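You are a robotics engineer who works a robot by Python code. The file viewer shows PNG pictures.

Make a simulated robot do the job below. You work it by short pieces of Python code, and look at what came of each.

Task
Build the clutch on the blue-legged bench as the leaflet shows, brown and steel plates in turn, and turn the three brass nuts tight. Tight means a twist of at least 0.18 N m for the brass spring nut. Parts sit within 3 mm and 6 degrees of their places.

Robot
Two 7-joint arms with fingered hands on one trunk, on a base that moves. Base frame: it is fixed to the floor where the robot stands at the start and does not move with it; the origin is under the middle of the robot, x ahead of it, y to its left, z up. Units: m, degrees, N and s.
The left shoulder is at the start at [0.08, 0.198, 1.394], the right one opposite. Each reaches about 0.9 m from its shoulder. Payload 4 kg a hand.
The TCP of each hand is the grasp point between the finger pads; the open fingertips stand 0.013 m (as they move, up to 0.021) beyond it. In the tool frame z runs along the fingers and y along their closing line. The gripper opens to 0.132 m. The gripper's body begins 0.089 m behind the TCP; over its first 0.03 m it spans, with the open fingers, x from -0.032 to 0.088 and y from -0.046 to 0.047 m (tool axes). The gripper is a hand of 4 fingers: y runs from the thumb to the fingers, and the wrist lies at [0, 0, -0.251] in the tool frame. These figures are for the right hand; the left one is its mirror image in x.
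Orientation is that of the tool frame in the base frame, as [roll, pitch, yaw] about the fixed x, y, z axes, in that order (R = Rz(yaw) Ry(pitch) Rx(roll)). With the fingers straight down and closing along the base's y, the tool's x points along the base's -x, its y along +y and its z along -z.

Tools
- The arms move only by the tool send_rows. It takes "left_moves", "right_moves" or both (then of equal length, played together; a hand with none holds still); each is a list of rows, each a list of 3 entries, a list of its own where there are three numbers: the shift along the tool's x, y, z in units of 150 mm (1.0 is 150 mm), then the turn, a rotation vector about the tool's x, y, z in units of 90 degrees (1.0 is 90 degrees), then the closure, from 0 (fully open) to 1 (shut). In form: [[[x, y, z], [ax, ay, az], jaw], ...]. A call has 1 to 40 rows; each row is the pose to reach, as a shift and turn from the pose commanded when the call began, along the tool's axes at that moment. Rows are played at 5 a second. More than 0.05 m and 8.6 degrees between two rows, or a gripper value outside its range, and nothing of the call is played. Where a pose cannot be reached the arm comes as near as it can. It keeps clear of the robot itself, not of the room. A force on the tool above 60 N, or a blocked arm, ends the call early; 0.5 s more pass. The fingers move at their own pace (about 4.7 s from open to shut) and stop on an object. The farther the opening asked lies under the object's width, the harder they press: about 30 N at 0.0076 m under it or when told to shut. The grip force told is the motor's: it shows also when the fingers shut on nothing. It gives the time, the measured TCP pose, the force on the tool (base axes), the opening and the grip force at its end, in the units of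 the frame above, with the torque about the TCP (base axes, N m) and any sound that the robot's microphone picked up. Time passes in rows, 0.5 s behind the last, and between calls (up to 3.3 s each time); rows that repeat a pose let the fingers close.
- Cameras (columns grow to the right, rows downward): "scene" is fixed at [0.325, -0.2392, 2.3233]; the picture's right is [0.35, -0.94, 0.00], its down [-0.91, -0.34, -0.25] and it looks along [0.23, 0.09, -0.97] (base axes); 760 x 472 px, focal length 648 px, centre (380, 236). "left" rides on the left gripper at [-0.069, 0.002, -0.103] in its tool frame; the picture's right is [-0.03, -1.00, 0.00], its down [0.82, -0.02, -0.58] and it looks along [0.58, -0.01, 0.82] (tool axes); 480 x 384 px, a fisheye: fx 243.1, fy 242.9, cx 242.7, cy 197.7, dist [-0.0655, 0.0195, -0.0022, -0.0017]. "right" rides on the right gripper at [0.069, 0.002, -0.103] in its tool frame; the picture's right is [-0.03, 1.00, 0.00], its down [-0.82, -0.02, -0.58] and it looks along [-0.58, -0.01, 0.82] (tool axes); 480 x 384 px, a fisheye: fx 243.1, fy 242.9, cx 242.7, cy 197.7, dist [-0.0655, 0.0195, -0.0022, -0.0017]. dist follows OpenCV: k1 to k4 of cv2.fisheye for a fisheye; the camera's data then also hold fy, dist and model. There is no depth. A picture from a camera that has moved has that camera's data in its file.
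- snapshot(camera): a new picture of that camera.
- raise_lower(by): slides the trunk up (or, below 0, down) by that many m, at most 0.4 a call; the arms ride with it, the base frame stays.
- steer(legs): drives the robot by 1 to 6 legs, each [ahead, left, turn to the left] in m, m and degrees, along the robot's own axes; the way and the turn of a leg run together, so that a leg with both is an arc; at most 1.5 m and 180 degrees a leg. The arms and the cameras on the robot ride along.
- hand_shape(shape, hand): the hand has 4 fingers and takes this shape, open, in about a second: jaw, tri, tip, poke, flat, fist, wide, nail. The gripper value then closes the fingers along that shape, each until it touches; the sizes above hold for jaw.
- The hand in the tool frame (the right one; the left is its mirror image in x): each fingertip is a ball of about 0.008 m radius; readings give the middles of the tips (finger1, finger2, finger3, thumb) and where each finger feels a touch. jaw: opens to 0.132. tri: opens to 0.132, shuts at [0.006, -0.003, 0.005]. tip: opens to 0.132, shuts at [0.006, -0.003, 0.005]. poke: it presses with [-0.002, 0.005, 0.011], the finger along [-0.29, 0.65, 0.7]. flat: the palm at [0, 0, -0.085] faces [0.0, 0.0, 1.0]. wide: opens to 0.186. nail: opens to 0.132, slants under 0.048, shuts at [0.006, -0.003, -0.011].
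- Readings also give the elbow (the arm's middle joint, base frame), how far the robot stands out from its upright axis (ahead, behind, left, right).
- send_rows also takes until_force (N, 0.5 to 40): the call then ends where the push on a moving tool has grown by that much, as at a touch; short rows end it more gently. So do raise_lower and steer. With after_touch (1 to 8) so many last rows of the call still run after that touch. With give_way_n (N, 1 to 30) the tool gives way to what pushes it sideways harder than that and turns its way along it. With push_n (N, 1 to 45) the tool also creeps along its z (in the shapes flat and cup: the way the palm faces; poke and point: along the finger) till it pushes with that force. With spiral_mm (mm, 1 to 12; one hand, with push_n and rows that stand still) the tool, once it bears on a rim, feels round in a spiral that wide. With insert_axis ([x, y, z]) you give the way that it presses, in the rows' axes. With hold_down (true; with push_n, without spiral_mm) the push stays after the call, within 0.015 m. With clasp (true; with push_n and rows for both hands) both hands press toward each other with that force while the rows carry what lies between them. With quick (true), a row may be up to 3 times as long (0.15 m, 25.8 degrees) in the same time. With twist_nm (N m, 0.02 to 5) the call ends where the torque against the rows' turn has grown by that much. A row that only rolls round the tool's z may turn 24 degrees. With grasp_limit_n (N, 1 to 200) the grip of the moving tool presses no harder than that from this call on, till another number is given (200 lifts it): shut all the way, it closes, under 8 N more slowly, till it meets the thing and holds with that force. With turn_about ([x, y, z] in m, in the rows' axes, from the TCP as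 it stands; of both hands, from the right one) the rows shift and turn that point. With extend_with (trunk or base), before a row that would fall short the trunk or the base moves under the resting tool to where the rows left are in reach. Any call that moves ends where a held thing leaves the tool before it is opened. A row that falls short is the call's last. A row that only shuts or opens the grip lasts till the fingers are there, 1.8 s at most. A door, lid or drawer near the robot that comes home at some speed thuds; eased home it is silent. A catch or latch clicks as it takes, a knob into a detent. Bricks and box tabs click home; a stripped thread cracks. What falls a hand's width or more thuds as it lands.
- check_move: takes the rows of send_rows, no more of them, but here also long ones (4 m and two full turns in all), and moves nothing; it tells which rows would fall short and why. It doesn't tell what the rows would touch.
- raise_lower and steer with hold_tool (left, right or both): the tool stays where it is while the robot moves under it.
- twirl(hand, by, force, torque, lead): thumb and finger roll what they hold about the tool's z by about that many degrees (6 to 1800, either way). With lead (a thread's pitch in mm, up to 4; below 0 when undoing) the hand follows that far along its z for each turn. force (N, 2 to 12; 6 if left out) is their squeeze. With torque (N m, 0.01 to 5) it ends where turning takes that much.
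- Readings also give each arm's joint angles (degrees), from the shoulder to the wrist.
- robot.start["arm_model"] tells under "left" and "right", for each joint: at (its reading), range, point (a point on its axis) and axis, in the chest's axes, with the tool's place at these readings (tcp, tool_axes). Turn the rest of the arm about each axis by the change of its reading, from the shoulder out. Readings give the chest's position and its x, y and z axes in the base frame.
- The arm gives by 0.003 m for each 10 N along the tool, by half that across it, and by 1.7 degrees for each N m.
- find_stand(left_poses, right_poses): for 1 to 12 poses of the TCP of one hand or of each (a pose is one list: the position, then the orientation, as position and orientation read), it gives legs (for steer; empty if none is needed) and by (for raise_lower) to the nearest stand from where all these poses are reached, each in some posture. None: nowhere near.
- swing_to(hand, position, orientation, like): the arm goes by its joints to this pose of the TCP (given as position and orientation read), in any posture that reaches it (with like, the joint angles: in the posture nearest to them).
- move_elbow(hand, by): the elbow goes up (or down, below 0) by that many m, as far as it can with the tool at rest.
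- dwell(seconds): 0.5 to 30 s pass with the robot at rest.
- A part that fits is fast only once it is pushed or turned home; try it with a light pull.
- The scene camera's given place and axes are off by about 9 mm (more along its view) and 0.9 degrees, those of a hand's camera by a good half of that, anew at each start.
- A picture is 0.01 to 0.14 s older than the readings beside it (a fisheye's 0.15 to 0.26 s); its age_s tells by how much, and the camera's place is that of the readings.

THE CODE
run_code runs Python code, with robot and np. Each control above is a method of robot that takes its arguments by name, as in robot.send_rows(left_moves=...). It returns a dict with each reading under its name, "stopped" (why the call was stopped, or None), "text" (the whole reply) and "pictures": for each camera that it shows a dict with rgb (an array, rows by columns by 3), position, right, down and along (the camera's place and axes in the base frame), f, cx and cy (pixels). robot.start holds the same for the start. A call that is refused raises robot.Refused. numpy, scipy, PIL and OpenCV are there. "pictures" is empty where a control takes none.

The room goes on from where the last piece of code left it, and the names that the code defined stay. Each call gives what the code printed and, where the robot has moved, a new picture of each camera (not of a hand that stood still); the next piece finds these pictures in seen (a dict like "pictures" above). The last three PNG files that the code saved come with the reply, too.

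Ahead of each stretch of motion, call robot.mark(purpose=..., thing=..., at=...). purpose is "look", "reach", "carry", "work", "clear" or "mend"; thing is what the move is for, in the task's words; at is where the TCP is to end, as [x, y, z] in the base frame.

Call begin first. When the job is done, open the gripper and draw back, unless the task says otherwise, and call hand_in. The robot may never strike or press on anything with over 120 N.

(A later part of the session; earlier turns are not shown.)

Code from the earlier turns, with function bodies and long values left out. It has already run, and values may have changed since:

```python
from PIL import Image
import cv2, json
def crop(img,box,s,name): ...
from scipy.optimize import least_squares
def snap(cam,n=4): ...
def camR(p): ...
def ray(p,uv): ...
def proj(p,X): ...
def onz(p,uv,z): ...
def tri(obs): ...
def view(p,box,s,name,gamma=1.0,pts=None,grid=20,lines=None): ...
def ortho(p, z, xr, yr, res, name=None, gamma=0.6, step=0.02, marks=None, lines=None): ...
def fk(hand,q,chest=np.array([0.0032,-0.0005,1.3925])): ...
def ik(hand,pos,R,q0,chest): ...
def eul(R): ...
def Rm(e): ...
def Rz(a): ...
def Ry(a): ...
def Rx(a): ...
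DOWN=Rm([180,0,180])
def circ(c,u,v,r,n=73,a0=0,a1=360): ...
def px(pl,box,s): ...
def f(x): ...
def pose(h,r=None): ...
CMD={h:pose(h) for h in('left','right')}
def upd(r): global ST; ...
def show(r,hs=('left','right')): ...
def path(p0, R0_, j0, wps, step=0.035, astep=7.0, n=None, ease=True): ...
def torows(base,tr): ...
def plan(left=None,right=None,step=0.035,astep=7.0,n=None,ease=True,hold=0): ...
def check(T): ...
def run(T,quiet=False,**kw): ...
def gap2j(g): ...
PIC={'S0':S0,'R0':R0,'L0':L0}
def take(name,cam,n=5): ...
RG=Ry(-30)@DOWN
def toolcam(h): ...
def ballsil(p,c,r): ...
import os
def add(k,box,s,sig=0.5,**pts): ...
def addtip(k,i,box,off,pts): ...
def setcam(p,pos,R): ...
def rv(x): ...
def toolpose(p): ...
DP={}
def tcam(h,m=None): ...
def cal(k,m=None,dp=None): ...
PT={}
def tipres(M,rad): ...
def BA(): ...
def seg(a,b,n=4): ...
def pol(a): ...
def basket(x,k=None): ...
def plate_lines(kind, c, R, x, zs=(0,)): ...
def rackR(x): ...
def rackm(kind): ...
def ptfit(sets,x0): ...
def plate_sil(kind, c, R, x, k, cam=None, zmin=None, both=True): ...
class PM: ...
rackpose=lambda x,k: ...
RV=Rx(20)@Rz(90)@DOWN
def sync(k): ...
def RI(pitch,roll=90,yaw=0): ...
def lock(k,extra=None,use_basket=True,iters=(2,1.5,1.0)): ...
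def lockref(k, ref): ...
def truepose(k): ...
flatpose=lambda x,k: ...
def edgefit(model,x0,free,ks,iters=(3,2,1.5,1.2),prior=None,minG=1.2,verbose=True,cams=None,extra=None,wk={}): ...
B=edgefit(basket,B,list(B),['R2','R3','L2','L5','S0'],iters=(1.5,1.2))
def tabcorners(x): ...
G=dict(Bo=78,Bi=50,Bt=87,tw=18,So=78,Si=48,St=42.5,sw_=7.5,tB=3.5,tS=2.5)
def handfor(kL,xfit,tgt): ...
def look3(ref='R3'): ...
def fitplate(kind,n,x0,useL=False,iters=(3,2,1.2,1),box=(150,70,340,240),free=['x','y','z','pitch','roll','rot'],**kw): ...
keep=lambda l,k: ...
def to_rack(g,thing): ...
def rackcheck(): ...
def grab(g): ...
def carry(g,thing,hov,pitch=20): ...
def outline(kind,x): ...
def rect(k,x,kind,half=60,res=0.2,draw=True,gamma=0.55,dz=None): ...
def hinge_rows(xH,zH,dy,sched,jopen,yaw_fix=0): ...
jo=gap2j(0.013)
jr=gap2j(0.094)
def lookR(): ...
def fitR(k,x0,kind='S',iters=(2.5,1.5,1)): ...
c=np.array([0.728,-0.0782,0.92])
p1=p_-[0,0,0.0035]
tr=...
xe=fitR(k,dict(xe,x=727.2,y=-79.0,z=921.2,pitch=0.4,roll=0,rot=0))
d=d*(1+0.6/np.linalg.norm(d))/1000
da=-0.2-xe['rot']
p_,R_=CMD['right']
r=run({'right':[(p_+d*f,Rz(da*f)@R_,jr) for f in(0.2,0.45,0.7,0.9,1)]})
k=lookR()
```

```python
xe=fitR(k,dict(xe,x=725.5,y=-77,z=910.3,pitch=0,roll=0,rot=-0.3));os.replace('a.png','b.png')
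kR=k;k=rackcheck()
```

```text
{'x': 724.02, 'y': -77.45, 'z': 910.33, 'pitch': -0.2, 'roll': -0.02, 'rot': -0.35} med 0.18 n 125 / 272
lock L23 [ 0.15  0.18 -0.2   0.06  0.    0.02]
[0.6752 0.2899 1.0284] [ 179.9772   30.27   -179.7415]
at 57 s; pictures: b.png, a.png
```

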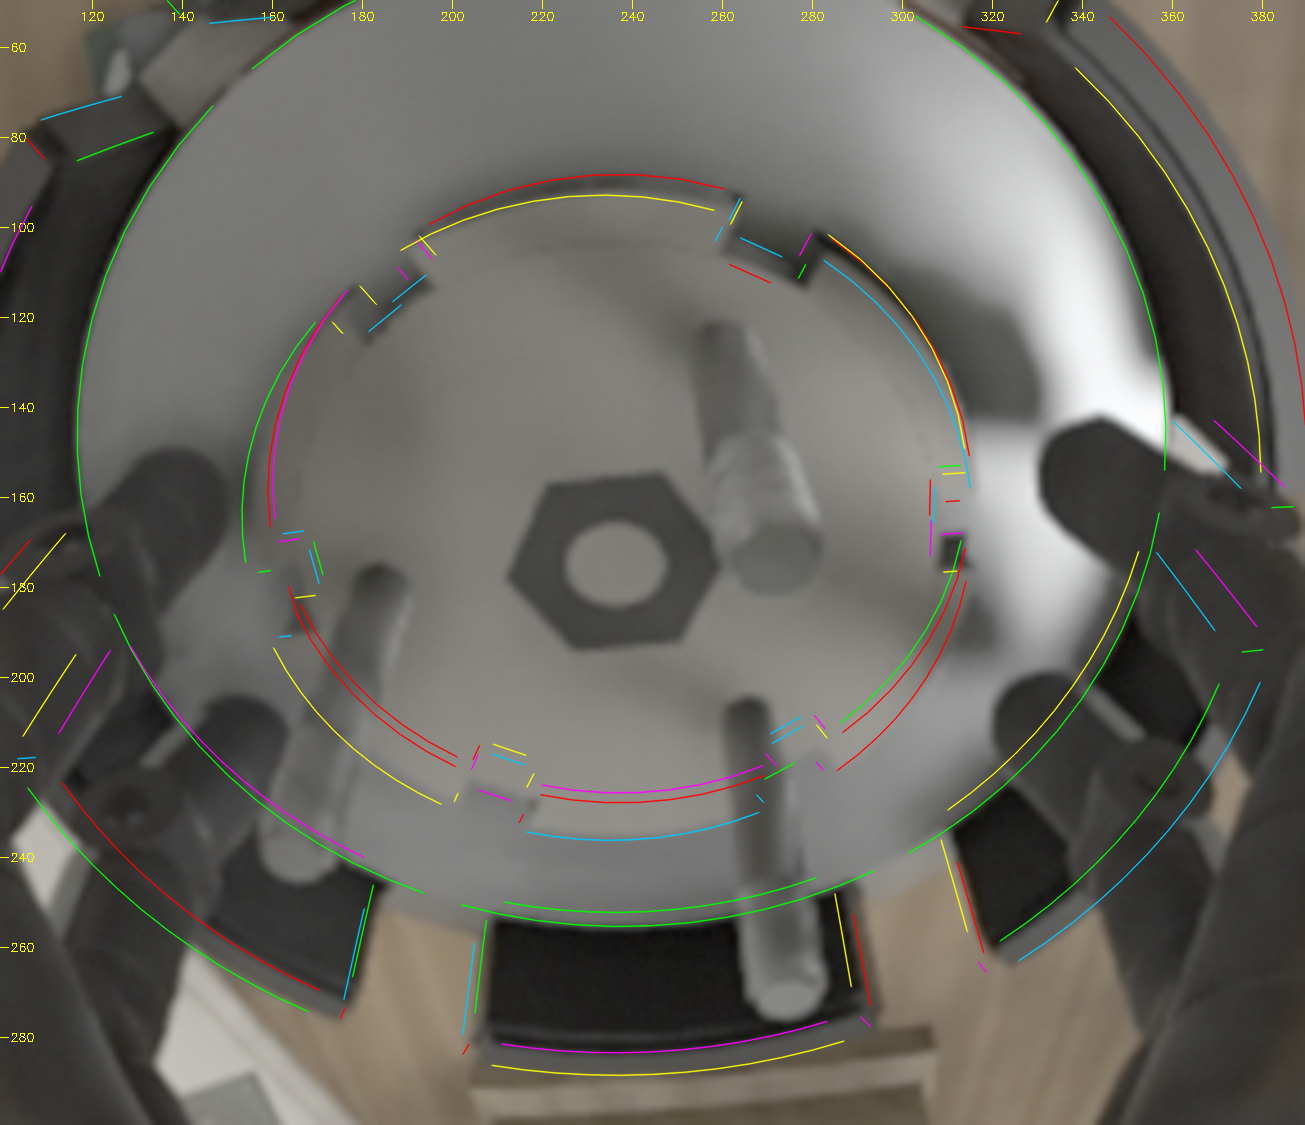

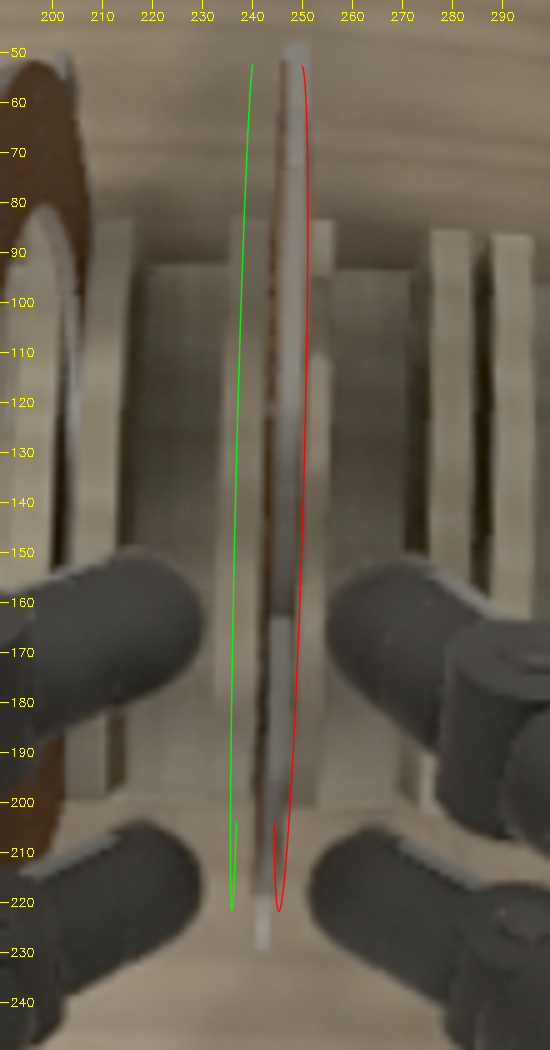

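```python
sync(k);sync(kR)
gB2=np.array([0.7260,0.288,0.9417])-RG[:,2]*0.072
TR=plan(right=[([0.724,-0.080,1.0],Rx(2)@Rz(88)@DOWN,jr,0.025),([0.7225,-0.179,1.0628],RV,jr)],step=0.03)['right']
TL=path(*CMD['left'],jo,[(gB2,RG,jo)],n=len(TR))
T={'left':TL+[(gB2,RG,1.0)]*2,'right':TR+[TR[-1]]*2}
robot.mark(purpose='reach',thing='second brown plate',at=gB2.tolist())
r=run(T)
def lockref(k,ref):
    g=lambda p:cv2.cvtColor((255*(np.clip(p['rgb'],0,255)/255)**0.6).astype(np.uint8),cv2.COLOR_RGB2GRAY)
    a,b=g(PIC[ref]),g(PIC[k]);cr=cal(ref);DP.pop(k,None)
    b=np.clip(b.astype(float)*a[5:55,170:300].mean()/b[5:55,170:300].mean(),0,255).astype(np.uint8)
    X=np.array([PT[n] for n in('bNR','bFR','tFL','tNL','cNR')]+list(onz(cr,[(83,110),(37,143),(47,242)],0.93))+[PT['lfR']])
    u=proj(cr,X).astype(np.float32);v0=proj(cal(k),X).astype(np.float32)
    v,st,er=cv2.calcOpticalFlowPyrLK(a,b,u[:,None],v0[:,None].copy(),winSize=(13,13),maxLevel=0,flags=cv2.OPTFLOW_USE_INITIAL_FLOW);v=v[:,0]
    r=least_squares(lambda d:np.r_[(proj(cal(k,None,d),X)-v).ravel()/0.15,d/[.6,.6,.6,.1,.1,.1]],np.zeros(6),loss='soft_l1');DP[k]=r.x;print('lockref',k,r.x.round(2),np.abs(r.fun[:-6]*0.15).max().round(2))
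def held(r,h='left',n=4): return r[h+'_gripper_force']>20 and sum(t is not None for t in r.get(h+'_touch',[]))>=n and r['stopped'] is None
if held(r):
    r=carry(gB2,'second brown plate',np.array([0.6615,-0.0783,1.012]),18)
    n=look3();P_,R_=truepose('L%d'%n);c=(P_+R_@[0.0,-0.0043,0.072])*1000
    xa=fitplate('B',n,dict(x=c[0],y=c[1],z=c[2],pitch=21.7,roll=0,rot=0),box=(150,100,340,270),iters=(3,3,2,1.2,1))
```

```text
t 61.3 stopped: None
  left [0.6893 0.2863 1.0022] [-180.0, 30.2, -179.7] F [0.3, 0.6, -0.1] T [0.09, 0.0, -0.02] gap 0.0002 grip 30.3
  right [ 0.7225 -0.179   1.0635] [-179.8, 20.0, -89.8] F [0.5, 0.1, 0.1] T [0.0, 0.01, 0.0] gap 0.0941 grip 0.0
   left_mean force : [-0.13, 0.38, 0.22]
   left_touch : [[-0.0181, 0.003, 0.0047], [0.0177, 0.0039, 0.0039], [0.0172, -0.0007, 0.0037], [-0.0174, -0.0003, 0.005]]
   right_mean force : [-0.21, -0.12, -0.02]
   left joints allow a turn about the tool's z of : [30.0, -310.0]
   right joints allow a turn about the tool's z of : [240.0, -120.0]
  meas-cmd left [-0.7    -1.7    -1.8538] [ 0.  -0.2  0.3] 
  meas-cmd right [0.  0.  0.7] [ 0.   -0.19  0.13] 
t 67.6 stopped: None
  left [ 0.6621 -0.079   1.012 ] [108.0, 0.2, 89.9] F [0.2, 0.4, -0.9] T [-0.04, 0.06, 0.03] gap 0.0002 grip 29.9
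   left_touch : [[-0.0178, 0.0028, 0.0041], [0.018, 0.002, 0.0042], [0.018, -0.0017, 0.0034], [-0.0179, 0.0001, 0.0044]]
   left joints allow a turn about the tool's z of : [70.0, -300.0]
  meas-cmd left [ 0.6 -0.7  0. ] [-0.2  0.  -0.1] 
lockref R24 [-1.33 -0.29  0.13 -0.   -0.26 -0.21] 10.08
lock L24 [-1.06 -1.   -0.16 -0.02  0.06 -0.04]
{'x': 727.05, 'y': -80.58, 'z': 986.1, 'pitch': 21.24, 'roll': -0.24, 'rot': 0.02} med 0.26 n 474 / 606
tool [ 0.6602 -0.0808  1.0117] [108.0551   0.1799  89.7823] plate in tool [ 0.504  -3.6085 71.4627]
at 68 s; pictures: scene, right, left, a.png
```

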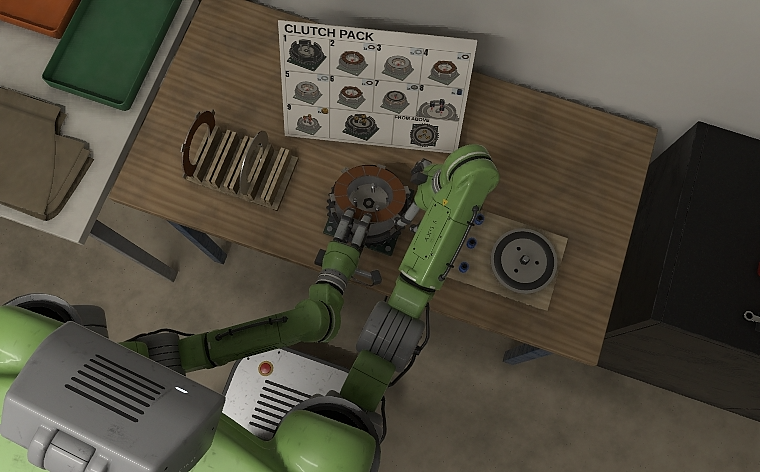

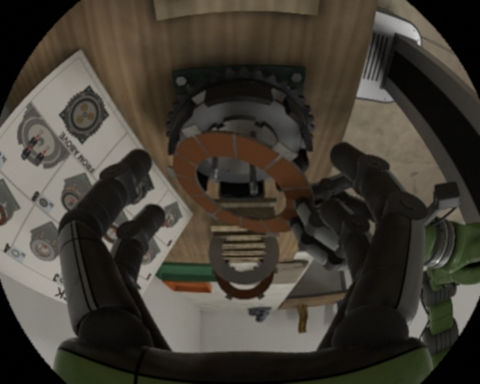

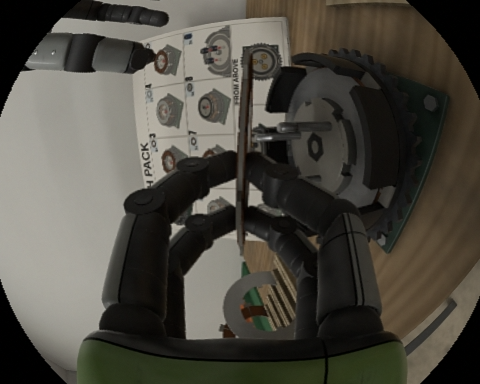

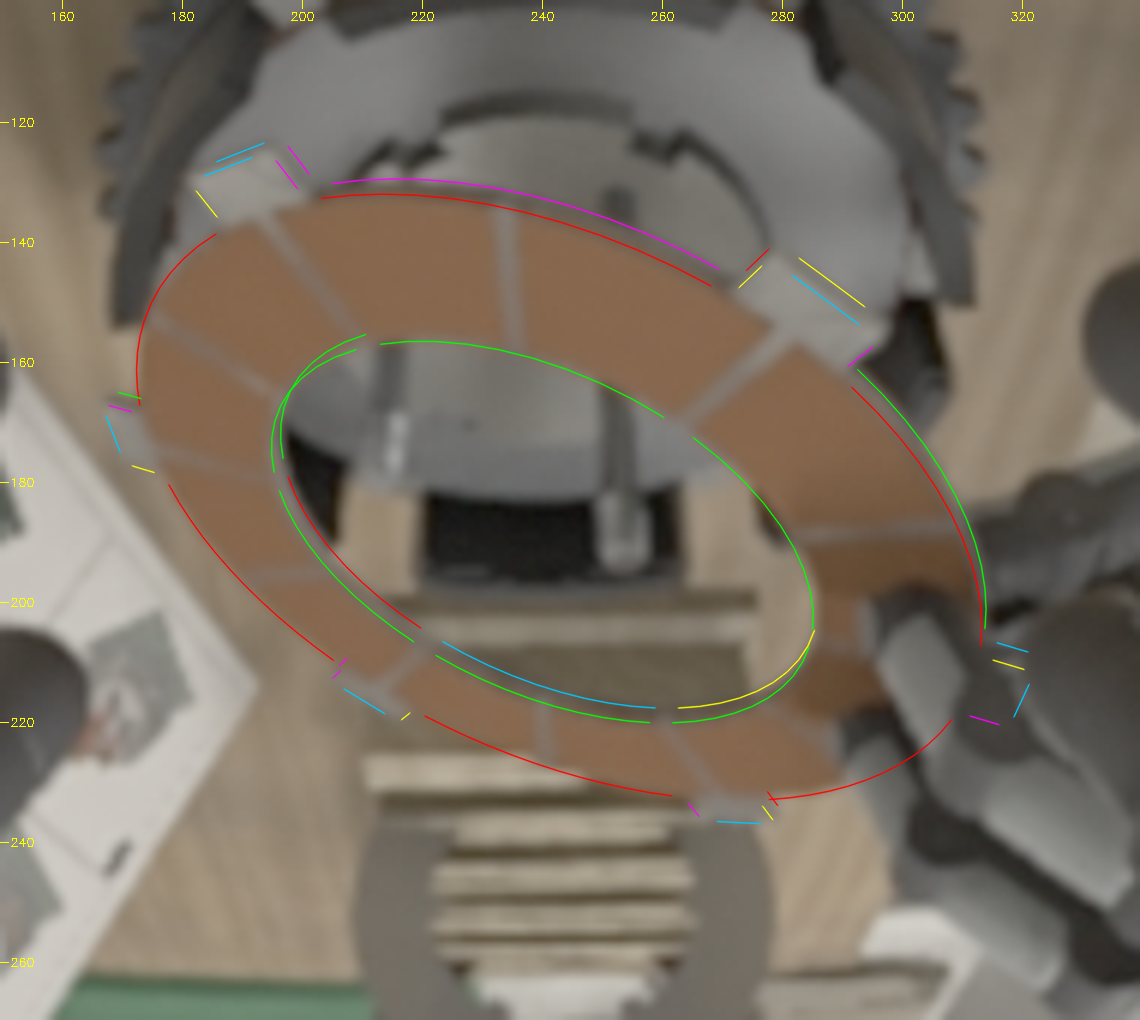

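```python
def lockref(k,ref):
    g=lambda p:cv2.cvtColor((255*(np.clip(p['rgb'],0,255)/255)**0.6).astype(np.uint8),cv2.COLOR_RGB2GRAY)
    a,b=g(PIC[ref]),g(PIC[k]);cr=cal(ref);DP.pop(k,None)
    b=np.clip(b.astype(float)*a[5:55,170:300].mean()/b[5:55,170:300].mean(),0,255).astype(np.uint8)
    X=np.array([PT[n] for n in('bNR','bFR','tFL','tNL','cNR')]+list(onz(cr,[(83,110),(37,143)],0.93))+[PT['lfR'],PT['lfL']])
    u=proj(cr,X).astype(np.float32);v0=proj(cal(k),X).astype(np.float32)
    v,st,er=cv2.calcOpticalFlowPyrLK(a,b,u[:,None],v0[:,None].copy(),winSize=(13,13),maxLevel=0,flags=cv2.OPTFLOW_USE_INITIAL_FLOW);v=v[:,0]
    ok=np.linalg.norm(v-v0,axis=1)<3;X=X[ok];v=v[ok];d=np.zeros(6)
    for loss in('soft_l1','cauchy'):
        r=least_squares(lambda d:np.r_[(proj(cal(k,None,d),X)-v).ravel()/0.15,d/[.6,.6,.6,.1,.1,.1]],d,loss=loss,f_scale=1.5);d=r.x
    DP[k]=d;print('lockref',k,d.round(2),np.abs(r.fun[:-6]*0.15).max().round(2),ok.sum())
lockref('R24','R3');xa=fitplate('B',24,{q:xa[q] for q in('x','y','z','pitch','roll','rot')})
sync('L24')
tgt=dict(x=725.7+2.4,y=-77.6,z=963,pitch=20.5,roll=0,rot=-0.3)
p_,R_=handfor('L24',xa,tgt);print(p_,eul(R_))
r=run(plan(left=[(p_,R_,1)],step=0.01))
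n=look3();xb=fitplate('B',n,tgt,iters=(3,3,2,1.2,1))
```

```text
lockref R24 [-0.61 -0.23  0.43 -0.01 -0.08 -0.14] 1.9 8
{'x': 727.35, 'y': -80.53, 'z': 986.35, 'pitch': 21.39, 'roll': -0.28, 'rot': 0.11} med 0.26 n 467 / 596
tool [ 0.6602 -0.0808  1.0117] [108.0551   0.1799  89.7823] plate in tool [ 0.5546 -3.2761 71.6785]
[ 0.6606 -0.0773  0.9873] [107.166    0.0583  89.2978]
t 68.9 stopped: None
  left [ 0.6618 -0.0759  0.9888] [107.3, 0.1, 89.3] F [-0.1, 0.0, -1.4] T [0.01, 0.09, 0.02] gap 0.0002 grip 30.1
   left_touch : [[-0.0183, 0.0037, 0.0038], [0.0173, 0.002, 0.0043], [0.0179, -0.0026, 0.0038], [-0.0186, -0.0009, 0.0057]]
   left joints allow a turn about the tool's z of : [50.0, -300.0]
  meas-cmd left [1.22   1.4024 1.5141] [-0.04  0.13  0.  ] 
lockref R25 [-0.66 -0.43  0.71 -0.04 -0.03 -0.13] 1.23 8
lock L25 [-0.21 -0.37  0.4  -0.02 -0.04 -0.06]
{'x': 727.63, 'y': -77.03, 'z': 964.99, 'pitch': 20.75, 'roll': -0.21, 'rot': -0.28} med 0.23 n 465 / 606
tool [ 0.6613 -0.0769  0.9885] [107.2788   0.1244  89.2436] plate in tool [ 0.8408 -2.6972 70.3253]
at 69 s; pictures: scene, left, a.png
```

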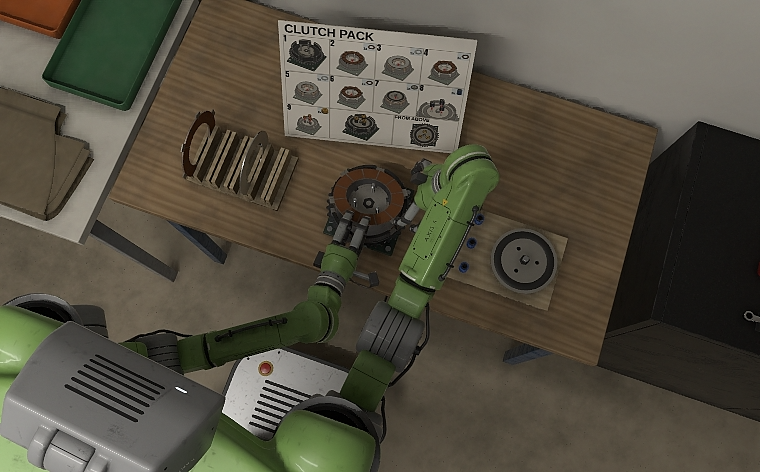

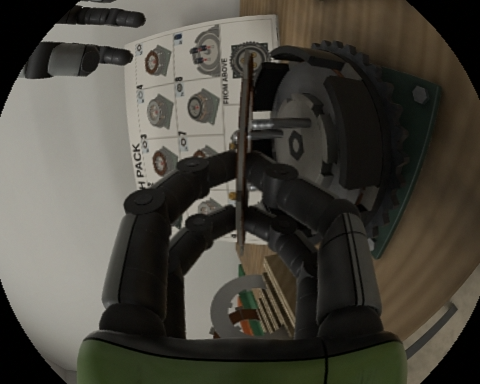

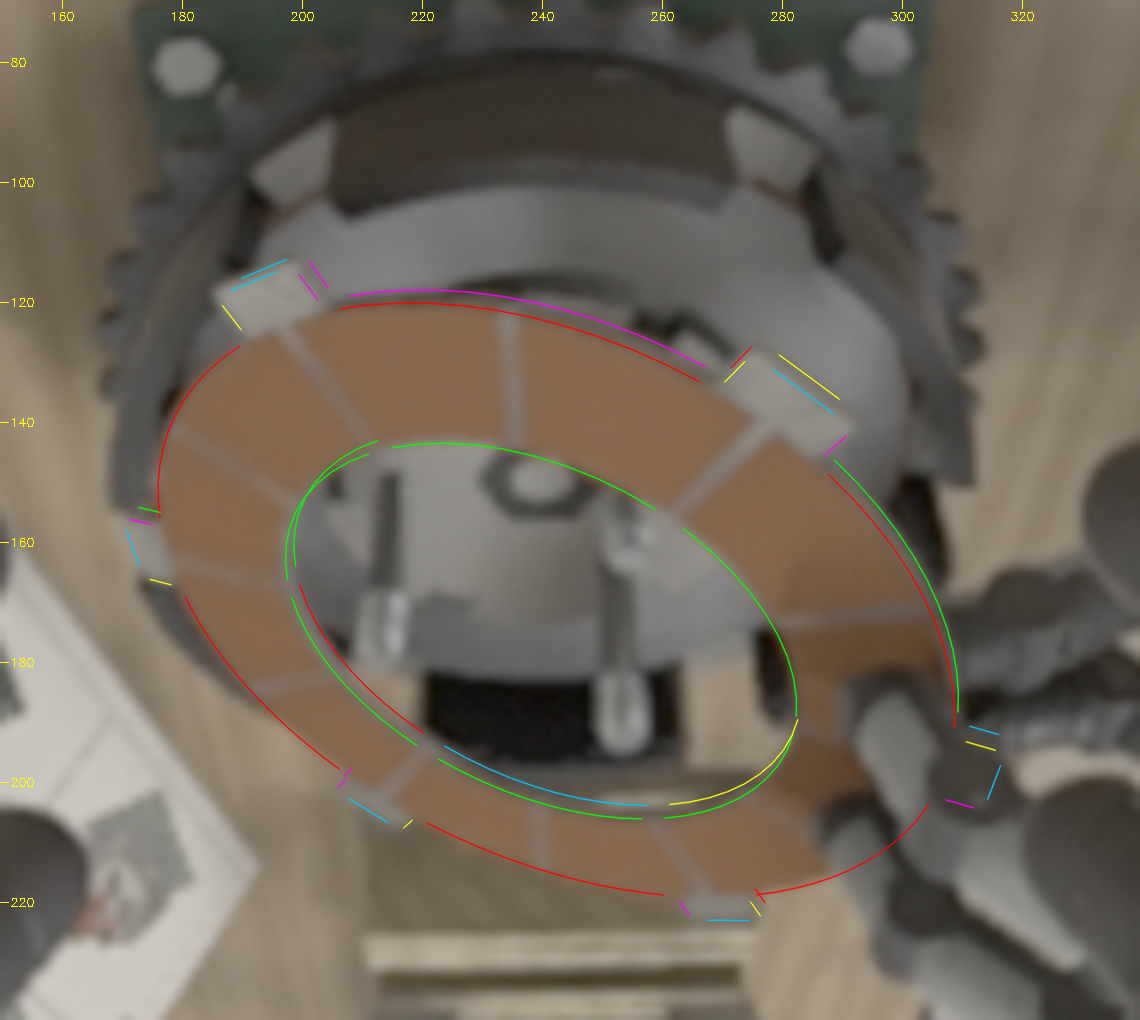

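```python
p_,R_=CMD['left']
r=run(plan(left=[(p_+[-0.0004,0,-0.0222],R_,1)],step=0.005),until_force=4)
n=look3();xb=fitplate('B',n,dict(tgt,z=942.3,y=-77.2),iters=(3,2,1.2,1))
def release_brown(thing):
    p_,R_=CMD['left'];up=R_[:,1]
    tr=[(p_+up*0.002,R_,jo),(p_+up*0.0045,R_,jo)]+[(p_+up*0.005+[-d,0,0],R_,jo) for d in(0,0.003,0.008,0.015,0.024,0.032,0.036)]
    robot.mark(purpose='clear',thing=thing,at=tr[-1][0].tolist());return run({'left':tr})
if r['stopped'] is None and abs(xb['y']+77.3)<1.1 and abs(xb['x']-728)<1.3 and abs(xb['rot']+0.3)<0.6 and xb['z']<944:
    r=release_brown('second brown plate')
    n=look3();xb=fitplate('B',n,dict(x=725.7,y=-77.3,z=913.3,pitch=0,roll=0,rot=0))
```

```text
t 70.8 stopped: None
  left [ 0.661  -0.0763  0.9656] [107.3, 0.1, 89.3] F [0.0, -0.3, 0.4] T [0.04, 0.11, -0.01] gap 0.0002 grip 30.0
   left_touch : [[-0.0182, 0.0029, 0.0044], [0.0181, 0.0023, 0.0044], [0.0183, -0.0017, 0.0036], [-0.0175, -0.0006, 0.0052]]
   left joints allow a turn about the tool's z of : [80.0, -290.0]
  meas-cmd left [0.82   1.0024 0.5141] [-0.04  0.13  0.  ] 
lockref R26 [-0.43 -0.21  0.48 -0.05 -0.04 -0.2 ] 1.04 8
lock L26 [-0.24 -0.95 -0.05  0.02  0.04 -0.08]
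{'x': 727.76, 'y': -76.97, 'z': 941.3, 'pitch': 20.44, 'roll': 0.04, 'rot': -0.21} med 0.26 n 465 / 606
tool [ 0.6607 -0.077   0.9657] [107.2896   0.0282  89.2185] plate in tool [ 0.9678 -3.3711 71.2578]
t 72.8 stopped: None
  left [ 0.6264 -0.0781  0.9698] [107.2, 0.1, 89.3] F [0.0, -0.4, -1.3] T [-0.03, 0.02, 0.02] gap 0.0132 grip 0.1
   left joints allow a turn about the tool's z of : [80.0, -290.0]
  meas-cmd left [ 0.7444 -0.7844 -0.0632] [-0.04  0.03  0.  ] 
lockref R27 [-0.68 -0.61  1.33 -0.07 -0.02 -0.07] 0.73 8
lock L27 [ 0.71  0.29  0.66 -0.03 -0.08  0.01]
{'x': 725.13, 'y': -77.25, 'z': 913.95, 'pitch': -0.42, 'roll': -0.01, 'rot': -0.06} med 0.28 n 406 / 604
tool [ 0.6269 -0.077   0.9701] [107.0845   0.0841  89.2917] plate in tool [  1.085  -24.859  110.3455]
at 73 s; pictures: scene, left, a.png
```

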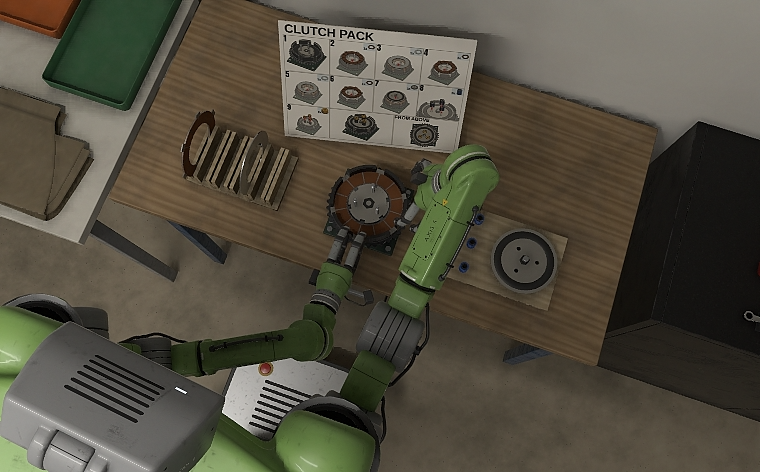

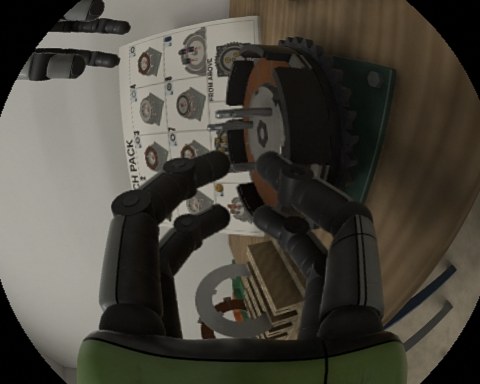

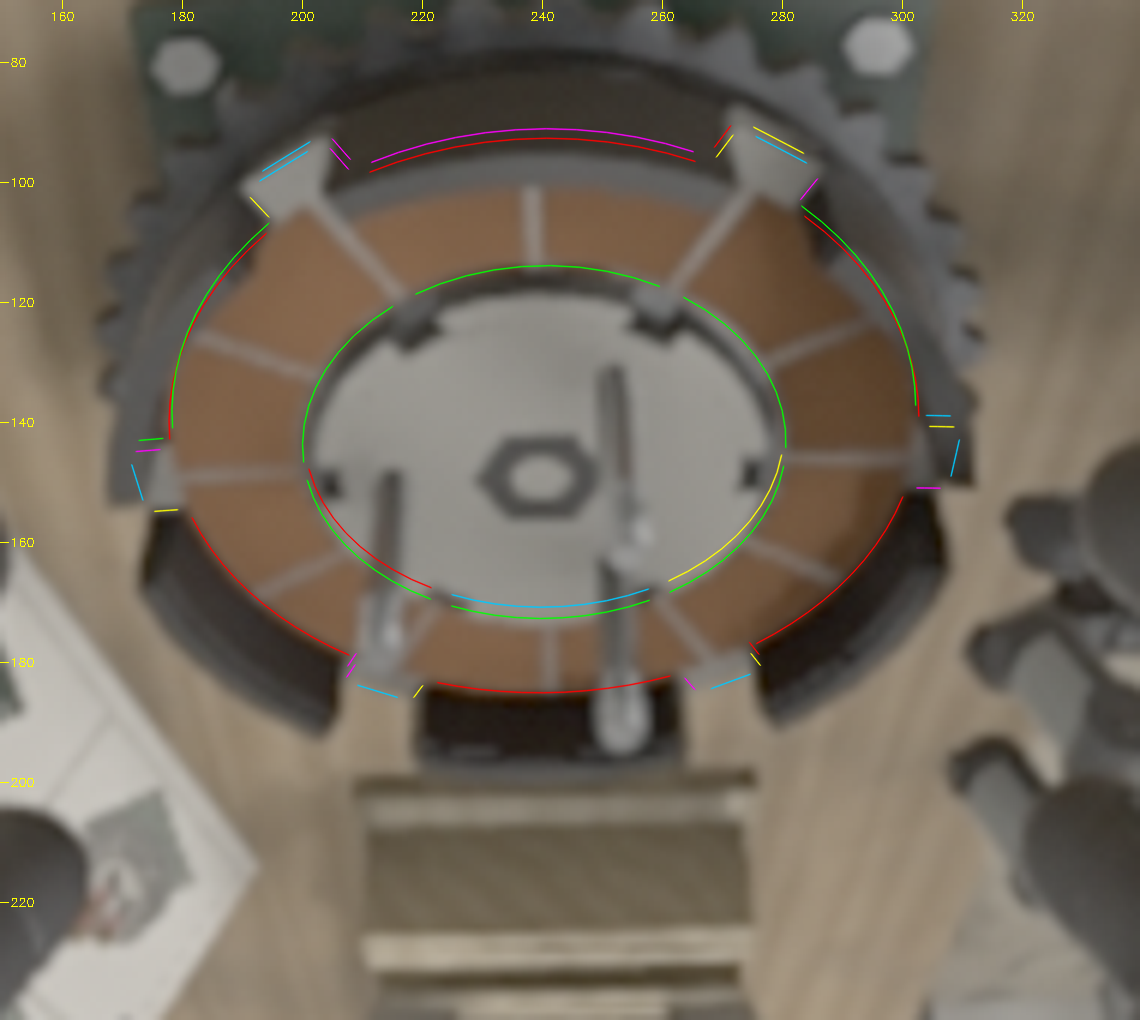

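```python
G.update(tB=4,tS=2.5)
sync('L%d'%n)
gS2=np.array([0.7263,0.1975,0.9365])-RG[:,2]*0.0712
r=to_rack(gS2,'second steel plate')
k=rackcheck()
```

```text
t 76.9 stopped: None
  left [0.6775 0.1978 1.0221] [179.9, 30.0, -179.6] F [0.3, -0.7, -0.1] T [0.0, -0.01, 0.01] gap 0.0132 grip 0.0
   left joints allow a turn about the tool's z of : [50.0, -300.0]
  meas-cmd left [-0.2     0.3     1.4223] [0.09 0.   0.45] 
lock L28 [ 0.08  0.11 -0.22  0.12  0.02 -0.02]
[0.6769 0.1985 1.0217] [ 179.8248   29.9438 -179.6258]
at 77 s; pictures: scene, left, a.png
```

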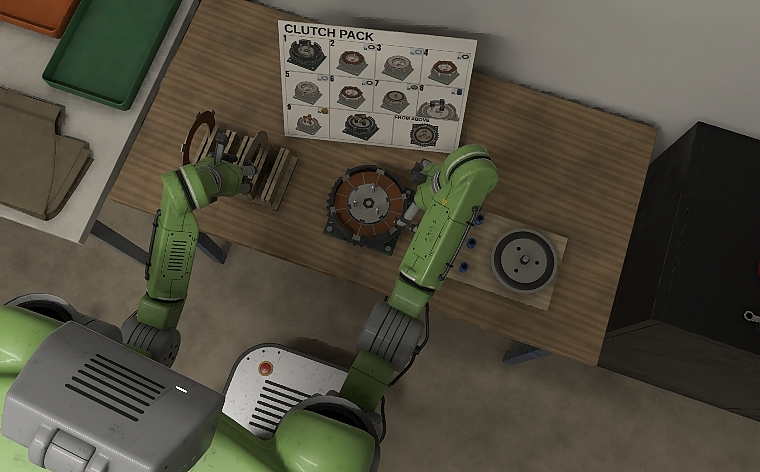

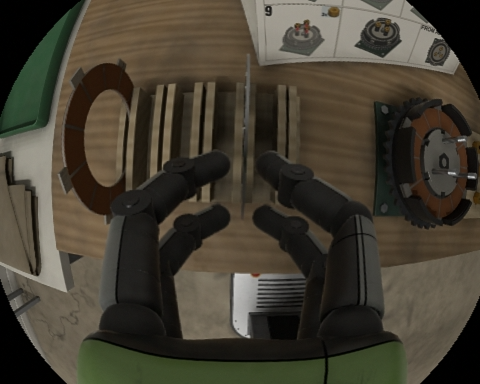

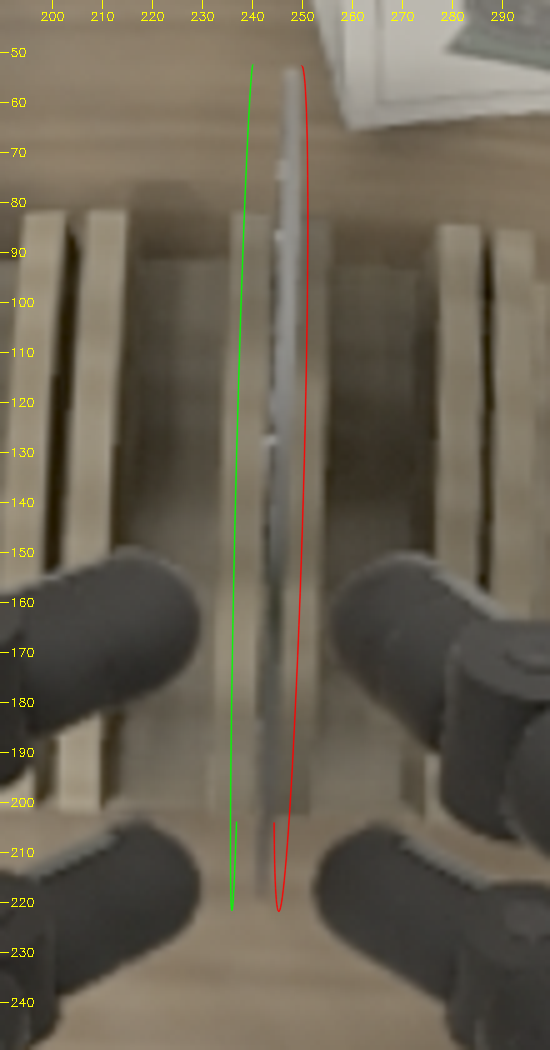

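```python
sync(k)
r=grab(gS2)
if held(r):
    r=carry(gS2,'second steel plate',np.array([0.6655,-0.0770,1.012]),15.5)
    n=look3();P_,R_=truepose('L%d'%n);c=(P_+R_@[0.0005,-0.008,0.0695])*1000
    xa=fitplate('S',n,dict(x=c[0],y=c[1],z=c[2],pitch=23,roll=0,rot=0),box=(150,100,340,270),useL=True,wk={'L%d'%n:0.3},iters=(3,3,2,1.2,1))
    Image.fromarray(np.hstack([rect(k,xa,'S',res=0.17) for k in ('R%d'%n,'S%d'%n)])).save('b.png')
```

```text
t 80.5 stopped: None
  left [0.6902 0.1966 0.9978] [179.9, 29.9, 179.8] F [-0.4, 0.1, 0.0] T [0.02, 0.08, 0.0] gap 0.0001 grip 29.7
   left_mean force : [0.01, -0.03, 0.14]
   left_touch : [[-0.0174, 0.003, 0.0037], [0.0176, 0.0014, 0.0037], [0.0186, 0.0001, 0.0037], [-0.0183, 0.0007, 0.004]]
   right_mean force : [0.0, 0.08, -0.09]
   left joints allow a turn about the tool's z of : [50.0, -300.0]
  meas-cmd left [-0.5   -0.9   -0.361] [ 0.09  0.1  -0.15] 
t 86.3 stopped: None
  left [ 0.665  -0.0778  1.0127] [105.6, 0.0, 89.8] F [-0.1, -0.3, -1.2] T [0.01, 0.07, 0.03] gap 0.0001 grip 30.2
   left_touch : [[-0.0181, 0.0025, 0.0042], [0.0185, 0.002, 0.0045], [0.0187, 0.0006, 0.0044], [-0.018, 0.0009, 0.0039]]
   left joints allow a turn about the tool's z of : [50.0, -300.0]
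  meas-cmd left [-0.5 -0.8  0.7] [ 0.   0.1 -0.2] 
lockref R29 [-0.2  -0.61  0.06 -0.07 -0.07 -0.12] 2.19 8
lock L29 [-0.84 -1.24 -0.77 -0.01  0.01 -0.02]
{'x': 728.81, 'y': -79.0, 'z': 987.38, 'pitch': 21.72, 'roll': -0.48, 'rot': -0.49} med 0.18 n 614 / 864
tool [ 0.6626 -0.0788  1.0117] [105.5536   0.0361  89.7716] plate in tool [ 0.0622 -5.6266 70.3024]
at 86 s; pictures: scene, left, a.png, b.png
```

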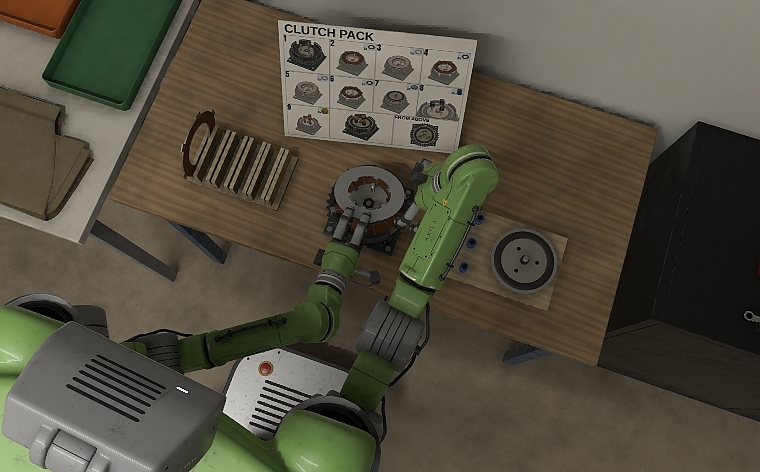

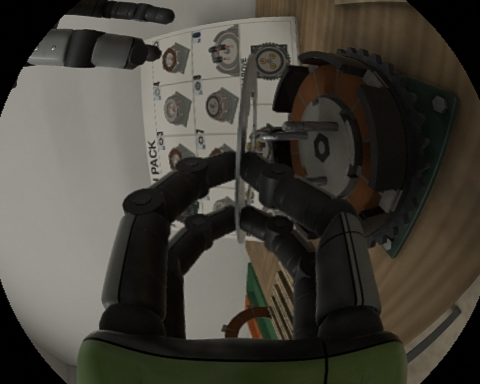

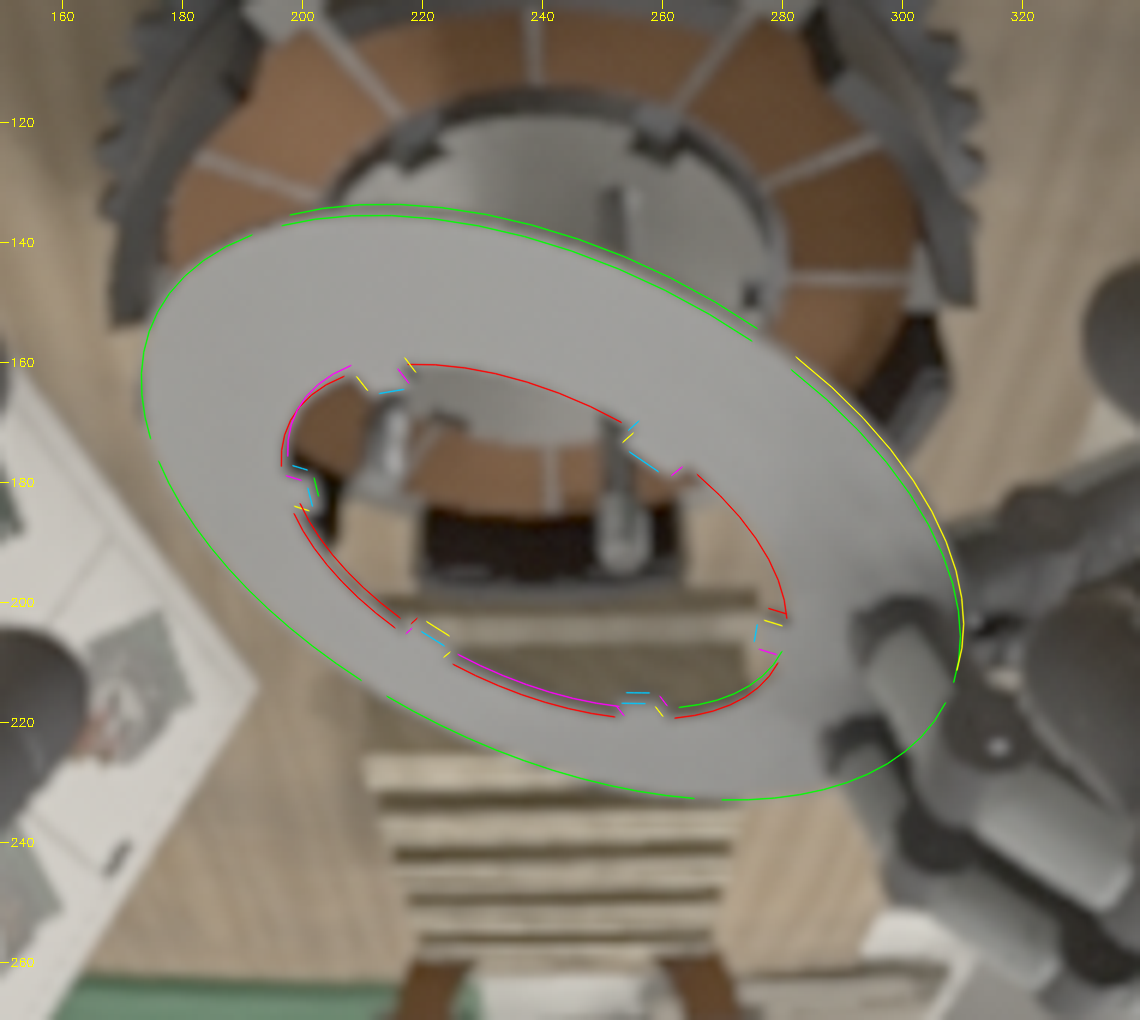

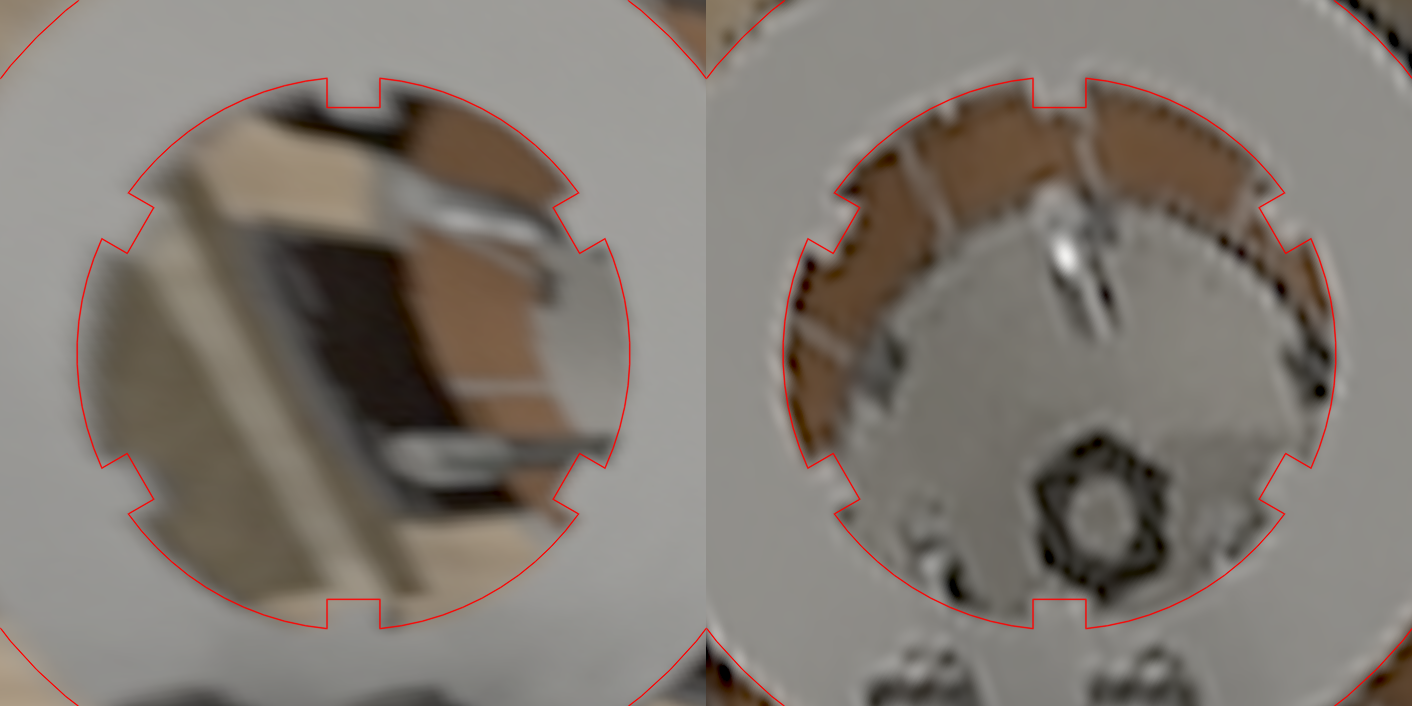

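```python
sync('L%d'%n)
tgt=dict(x=730.0,y=-77.8,z=949,pitch=21.7,roll=-0.2,rot=-0.3)
p_,R_=handfor('L%d'%n,xa,tgt);print(p_,eul(R_))
robot.mark(purpose='carry',thing='second steel plate',at=(p_-[0,0,0.004]).tolist())
r=run(plan(left=[(p_,R_,1)],step=0.009))
n=look3();xb=fitplate('S',n,tgt,useL=True,wk={'L%d'%n:0.3},iters=(3,3,2,1.2,1))
print('hinge',xb['x']+76*np.cos(np.radians(xb['pitch'])),xb['z']-1.16-76*np.sin(np.radians(xb['pitch'])))
```

```text
[ 0.6638 -0.0778  0.9733] [105.5389  -0.2929  89.8401]
t 88.2 stopped: None
  left [ 0.665  -0.0774  0.9732] [105.5, -0.3, 89.9] F [-0.7, 1.0, -2.4] T [-0.01, 0.11, 0.02] gap 0.0001 grip 30.1
   left_touch : [[-0.018, 0.0029, 0.0042], [0.0185, 0.0027, 0.004], [0.0183, 0.0005, 0.0043], [-0.018, 0.0011, 0.0034]]
   left joints allow a turn about the tool's z of : [60.0, -290.0]
  meas-cmd left [ 1.2257  0.4013 -0.0538] [ 0.01 -0.04  0.06] 
lockref R30 [-0.15 -1.68  1.49  0.    0.08 -0.03] 1.73 8
lock L30 [-0.59 -0.14 -0.11 -0.   -0.04 -0.03]
{'x': 729.64, 'y': -77.97, 'z': 950.36, 'pitch': 21.44, 'roll': 0.11, 'rot': -0.2} med 0.2 n 637 / 864
tool [ 0.6645 -0.0774  0.9731] [105.476   -0.2601  89.8501] plate in tool [-0.5317 -4.4848 68.849 ]
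hinge 800.3850075135641 921.4265992633289
at 88 s; pictures: scene, left, a.png
```

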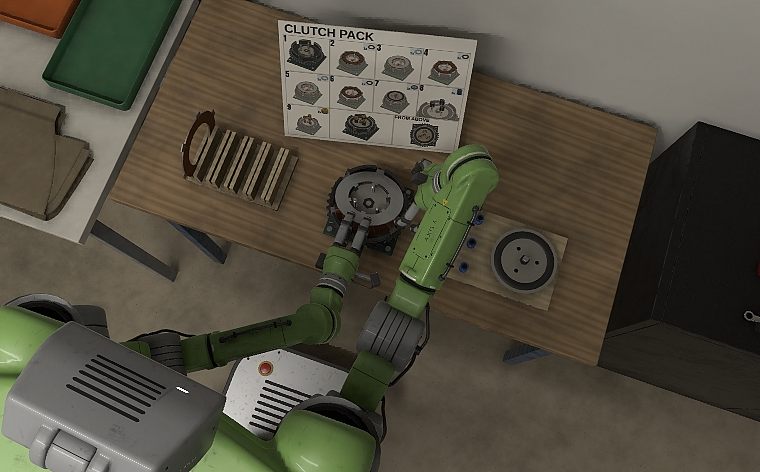

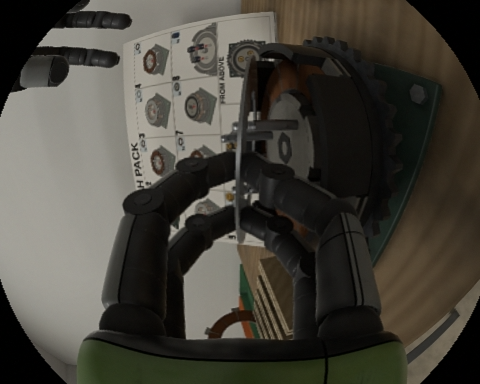

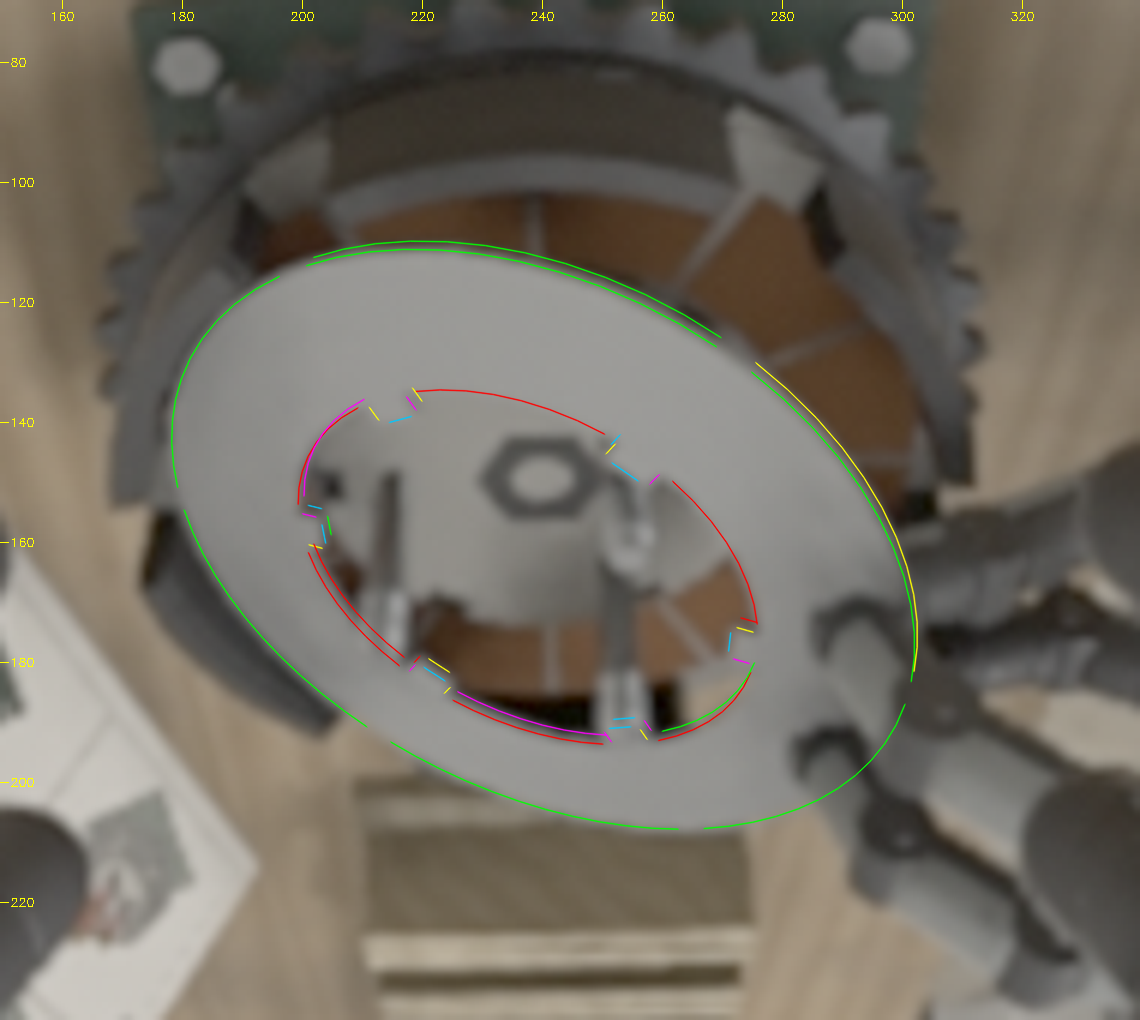

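```python
p_,R_=CMD['left'];p1=p_+[0,0.0002,-0.005];R1=Ry(2)@R_;up=R1[:,1]
r=run({'left':[(p_+[0,0.0002,-0.002],R_,1),(p_+[0,0.0002,-0.004],R_,1),(p1,Ry(0.5)@R_,1)]})
n=look3();xb=fitplate('S',n,dict(tgt,z=945),useL=True,wk={'L%d'%n:0.3})
hx=xb['x']+76*np.cos(np.radians(xb['pitch']));print('hinge',hx,xb['z']-1.16-76*np.sin(np.radians(xb['pitch'])))
if abs(xb['y']+77.3)<1.0 and abs(hx-801.1)<1.2:
    tr=[(p1+up*0.001,Ry(1.2)@R_,jo),(p1+up*0.0025,R1,jo)]+[(p1+up*0.003+[-d,0,0],R1,jo) for d in(0,0.001,0.003,0.008,0.016,0.026,0.034,0.038)]
    robot.mark(purpose='clear',thing='second steel plate',at=tr[-1][0].tolist());r=run({'left':tr})
    n=look3();xb=fitplate('S',n,dict(x=725.7,y=-77.3,z=919,pitch=0,roll=0,rot=0),useL=True,iters=(3,3,2,1.2,1))
    view(PIC['R%d'%n],(160,70,330,210),8,'c.png',0.55)
```

```text
t 88.9 stopped: None
  left [ 0.6657 -0.0771  0.9682] [105.7, -0.4, 89.9] F [0.2, 0.1, -1.9] T [-0.01, 0.08, -0.02] gap 0.0001 grip 29.7
   left_touch : [[-0.0174, 0.0027, 0.0041], [0.0184, 0.002, 0.0037], [0.0181, 0.0002, 0.0056], [-0.018, 0.0003, 0.0035]]
   left joints allow a turn about the tool's z of : [60.0, -290.0]
  meas-cmd left [ 1.9257  0.5013 -0.0538] [ 0.11 -0.34  0.06] 
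lockref R31 [-0.27 -1.4   1.35 -0.05  0.06 -0.06] 1.59 8
lock L31 [-0.26  0.32 -0.26 -0.01 -0.06  0.01]
{'x': 729.83, 'y': -77.21, 'z': 945.56, 'pitch': 21.52, 'roll': 0.04, 'rot': -0.34} med 0.17 n 622 / 864
tool [ 0.6646 -0.0765  0.9685] [105.6934  -0.3665  89.9218] plate in tool [-0.7516 -4.4708 68.9699]
hinge 800.5377274001321 916.5211396034117
t 91.3 stopped: None
  left [ 0.6288 -0.0752  0.9715] [107.5, -0.3, 89.8] F [0.0, 0.1, 0.8] T [-0.01, 0.03, -0.01] gap 0.0124 grip 0.0
   left joints allow a turn about the tool's z of : [80.0, -290.0]
  meas-cmd left [2.1217 2.4184 0.3857] [ 0.01 -0.04 -0.03] 
lockref R32 [-0.41 -1.56  0.91  0.   -0.   -0.02] 1.57 8
lock L32 [ 0.17 -1.18 -1.06  0.   -0.04 -0.04]
{'x': 725.58, 'y': -76.56, 'z': 918.26, 'pitch': 1.27, 'roll': -0.57, 'rot': -1.06} med 0.34 n 549 / 872
tool [ 0.6278 -0.0762  0.9709] [107.5015  -0.3503  89.758 ] plate in tool [ -0.261  -20.7662 109.084 ]
at 91 s; pictures: scene, left, a.png, c.png
```

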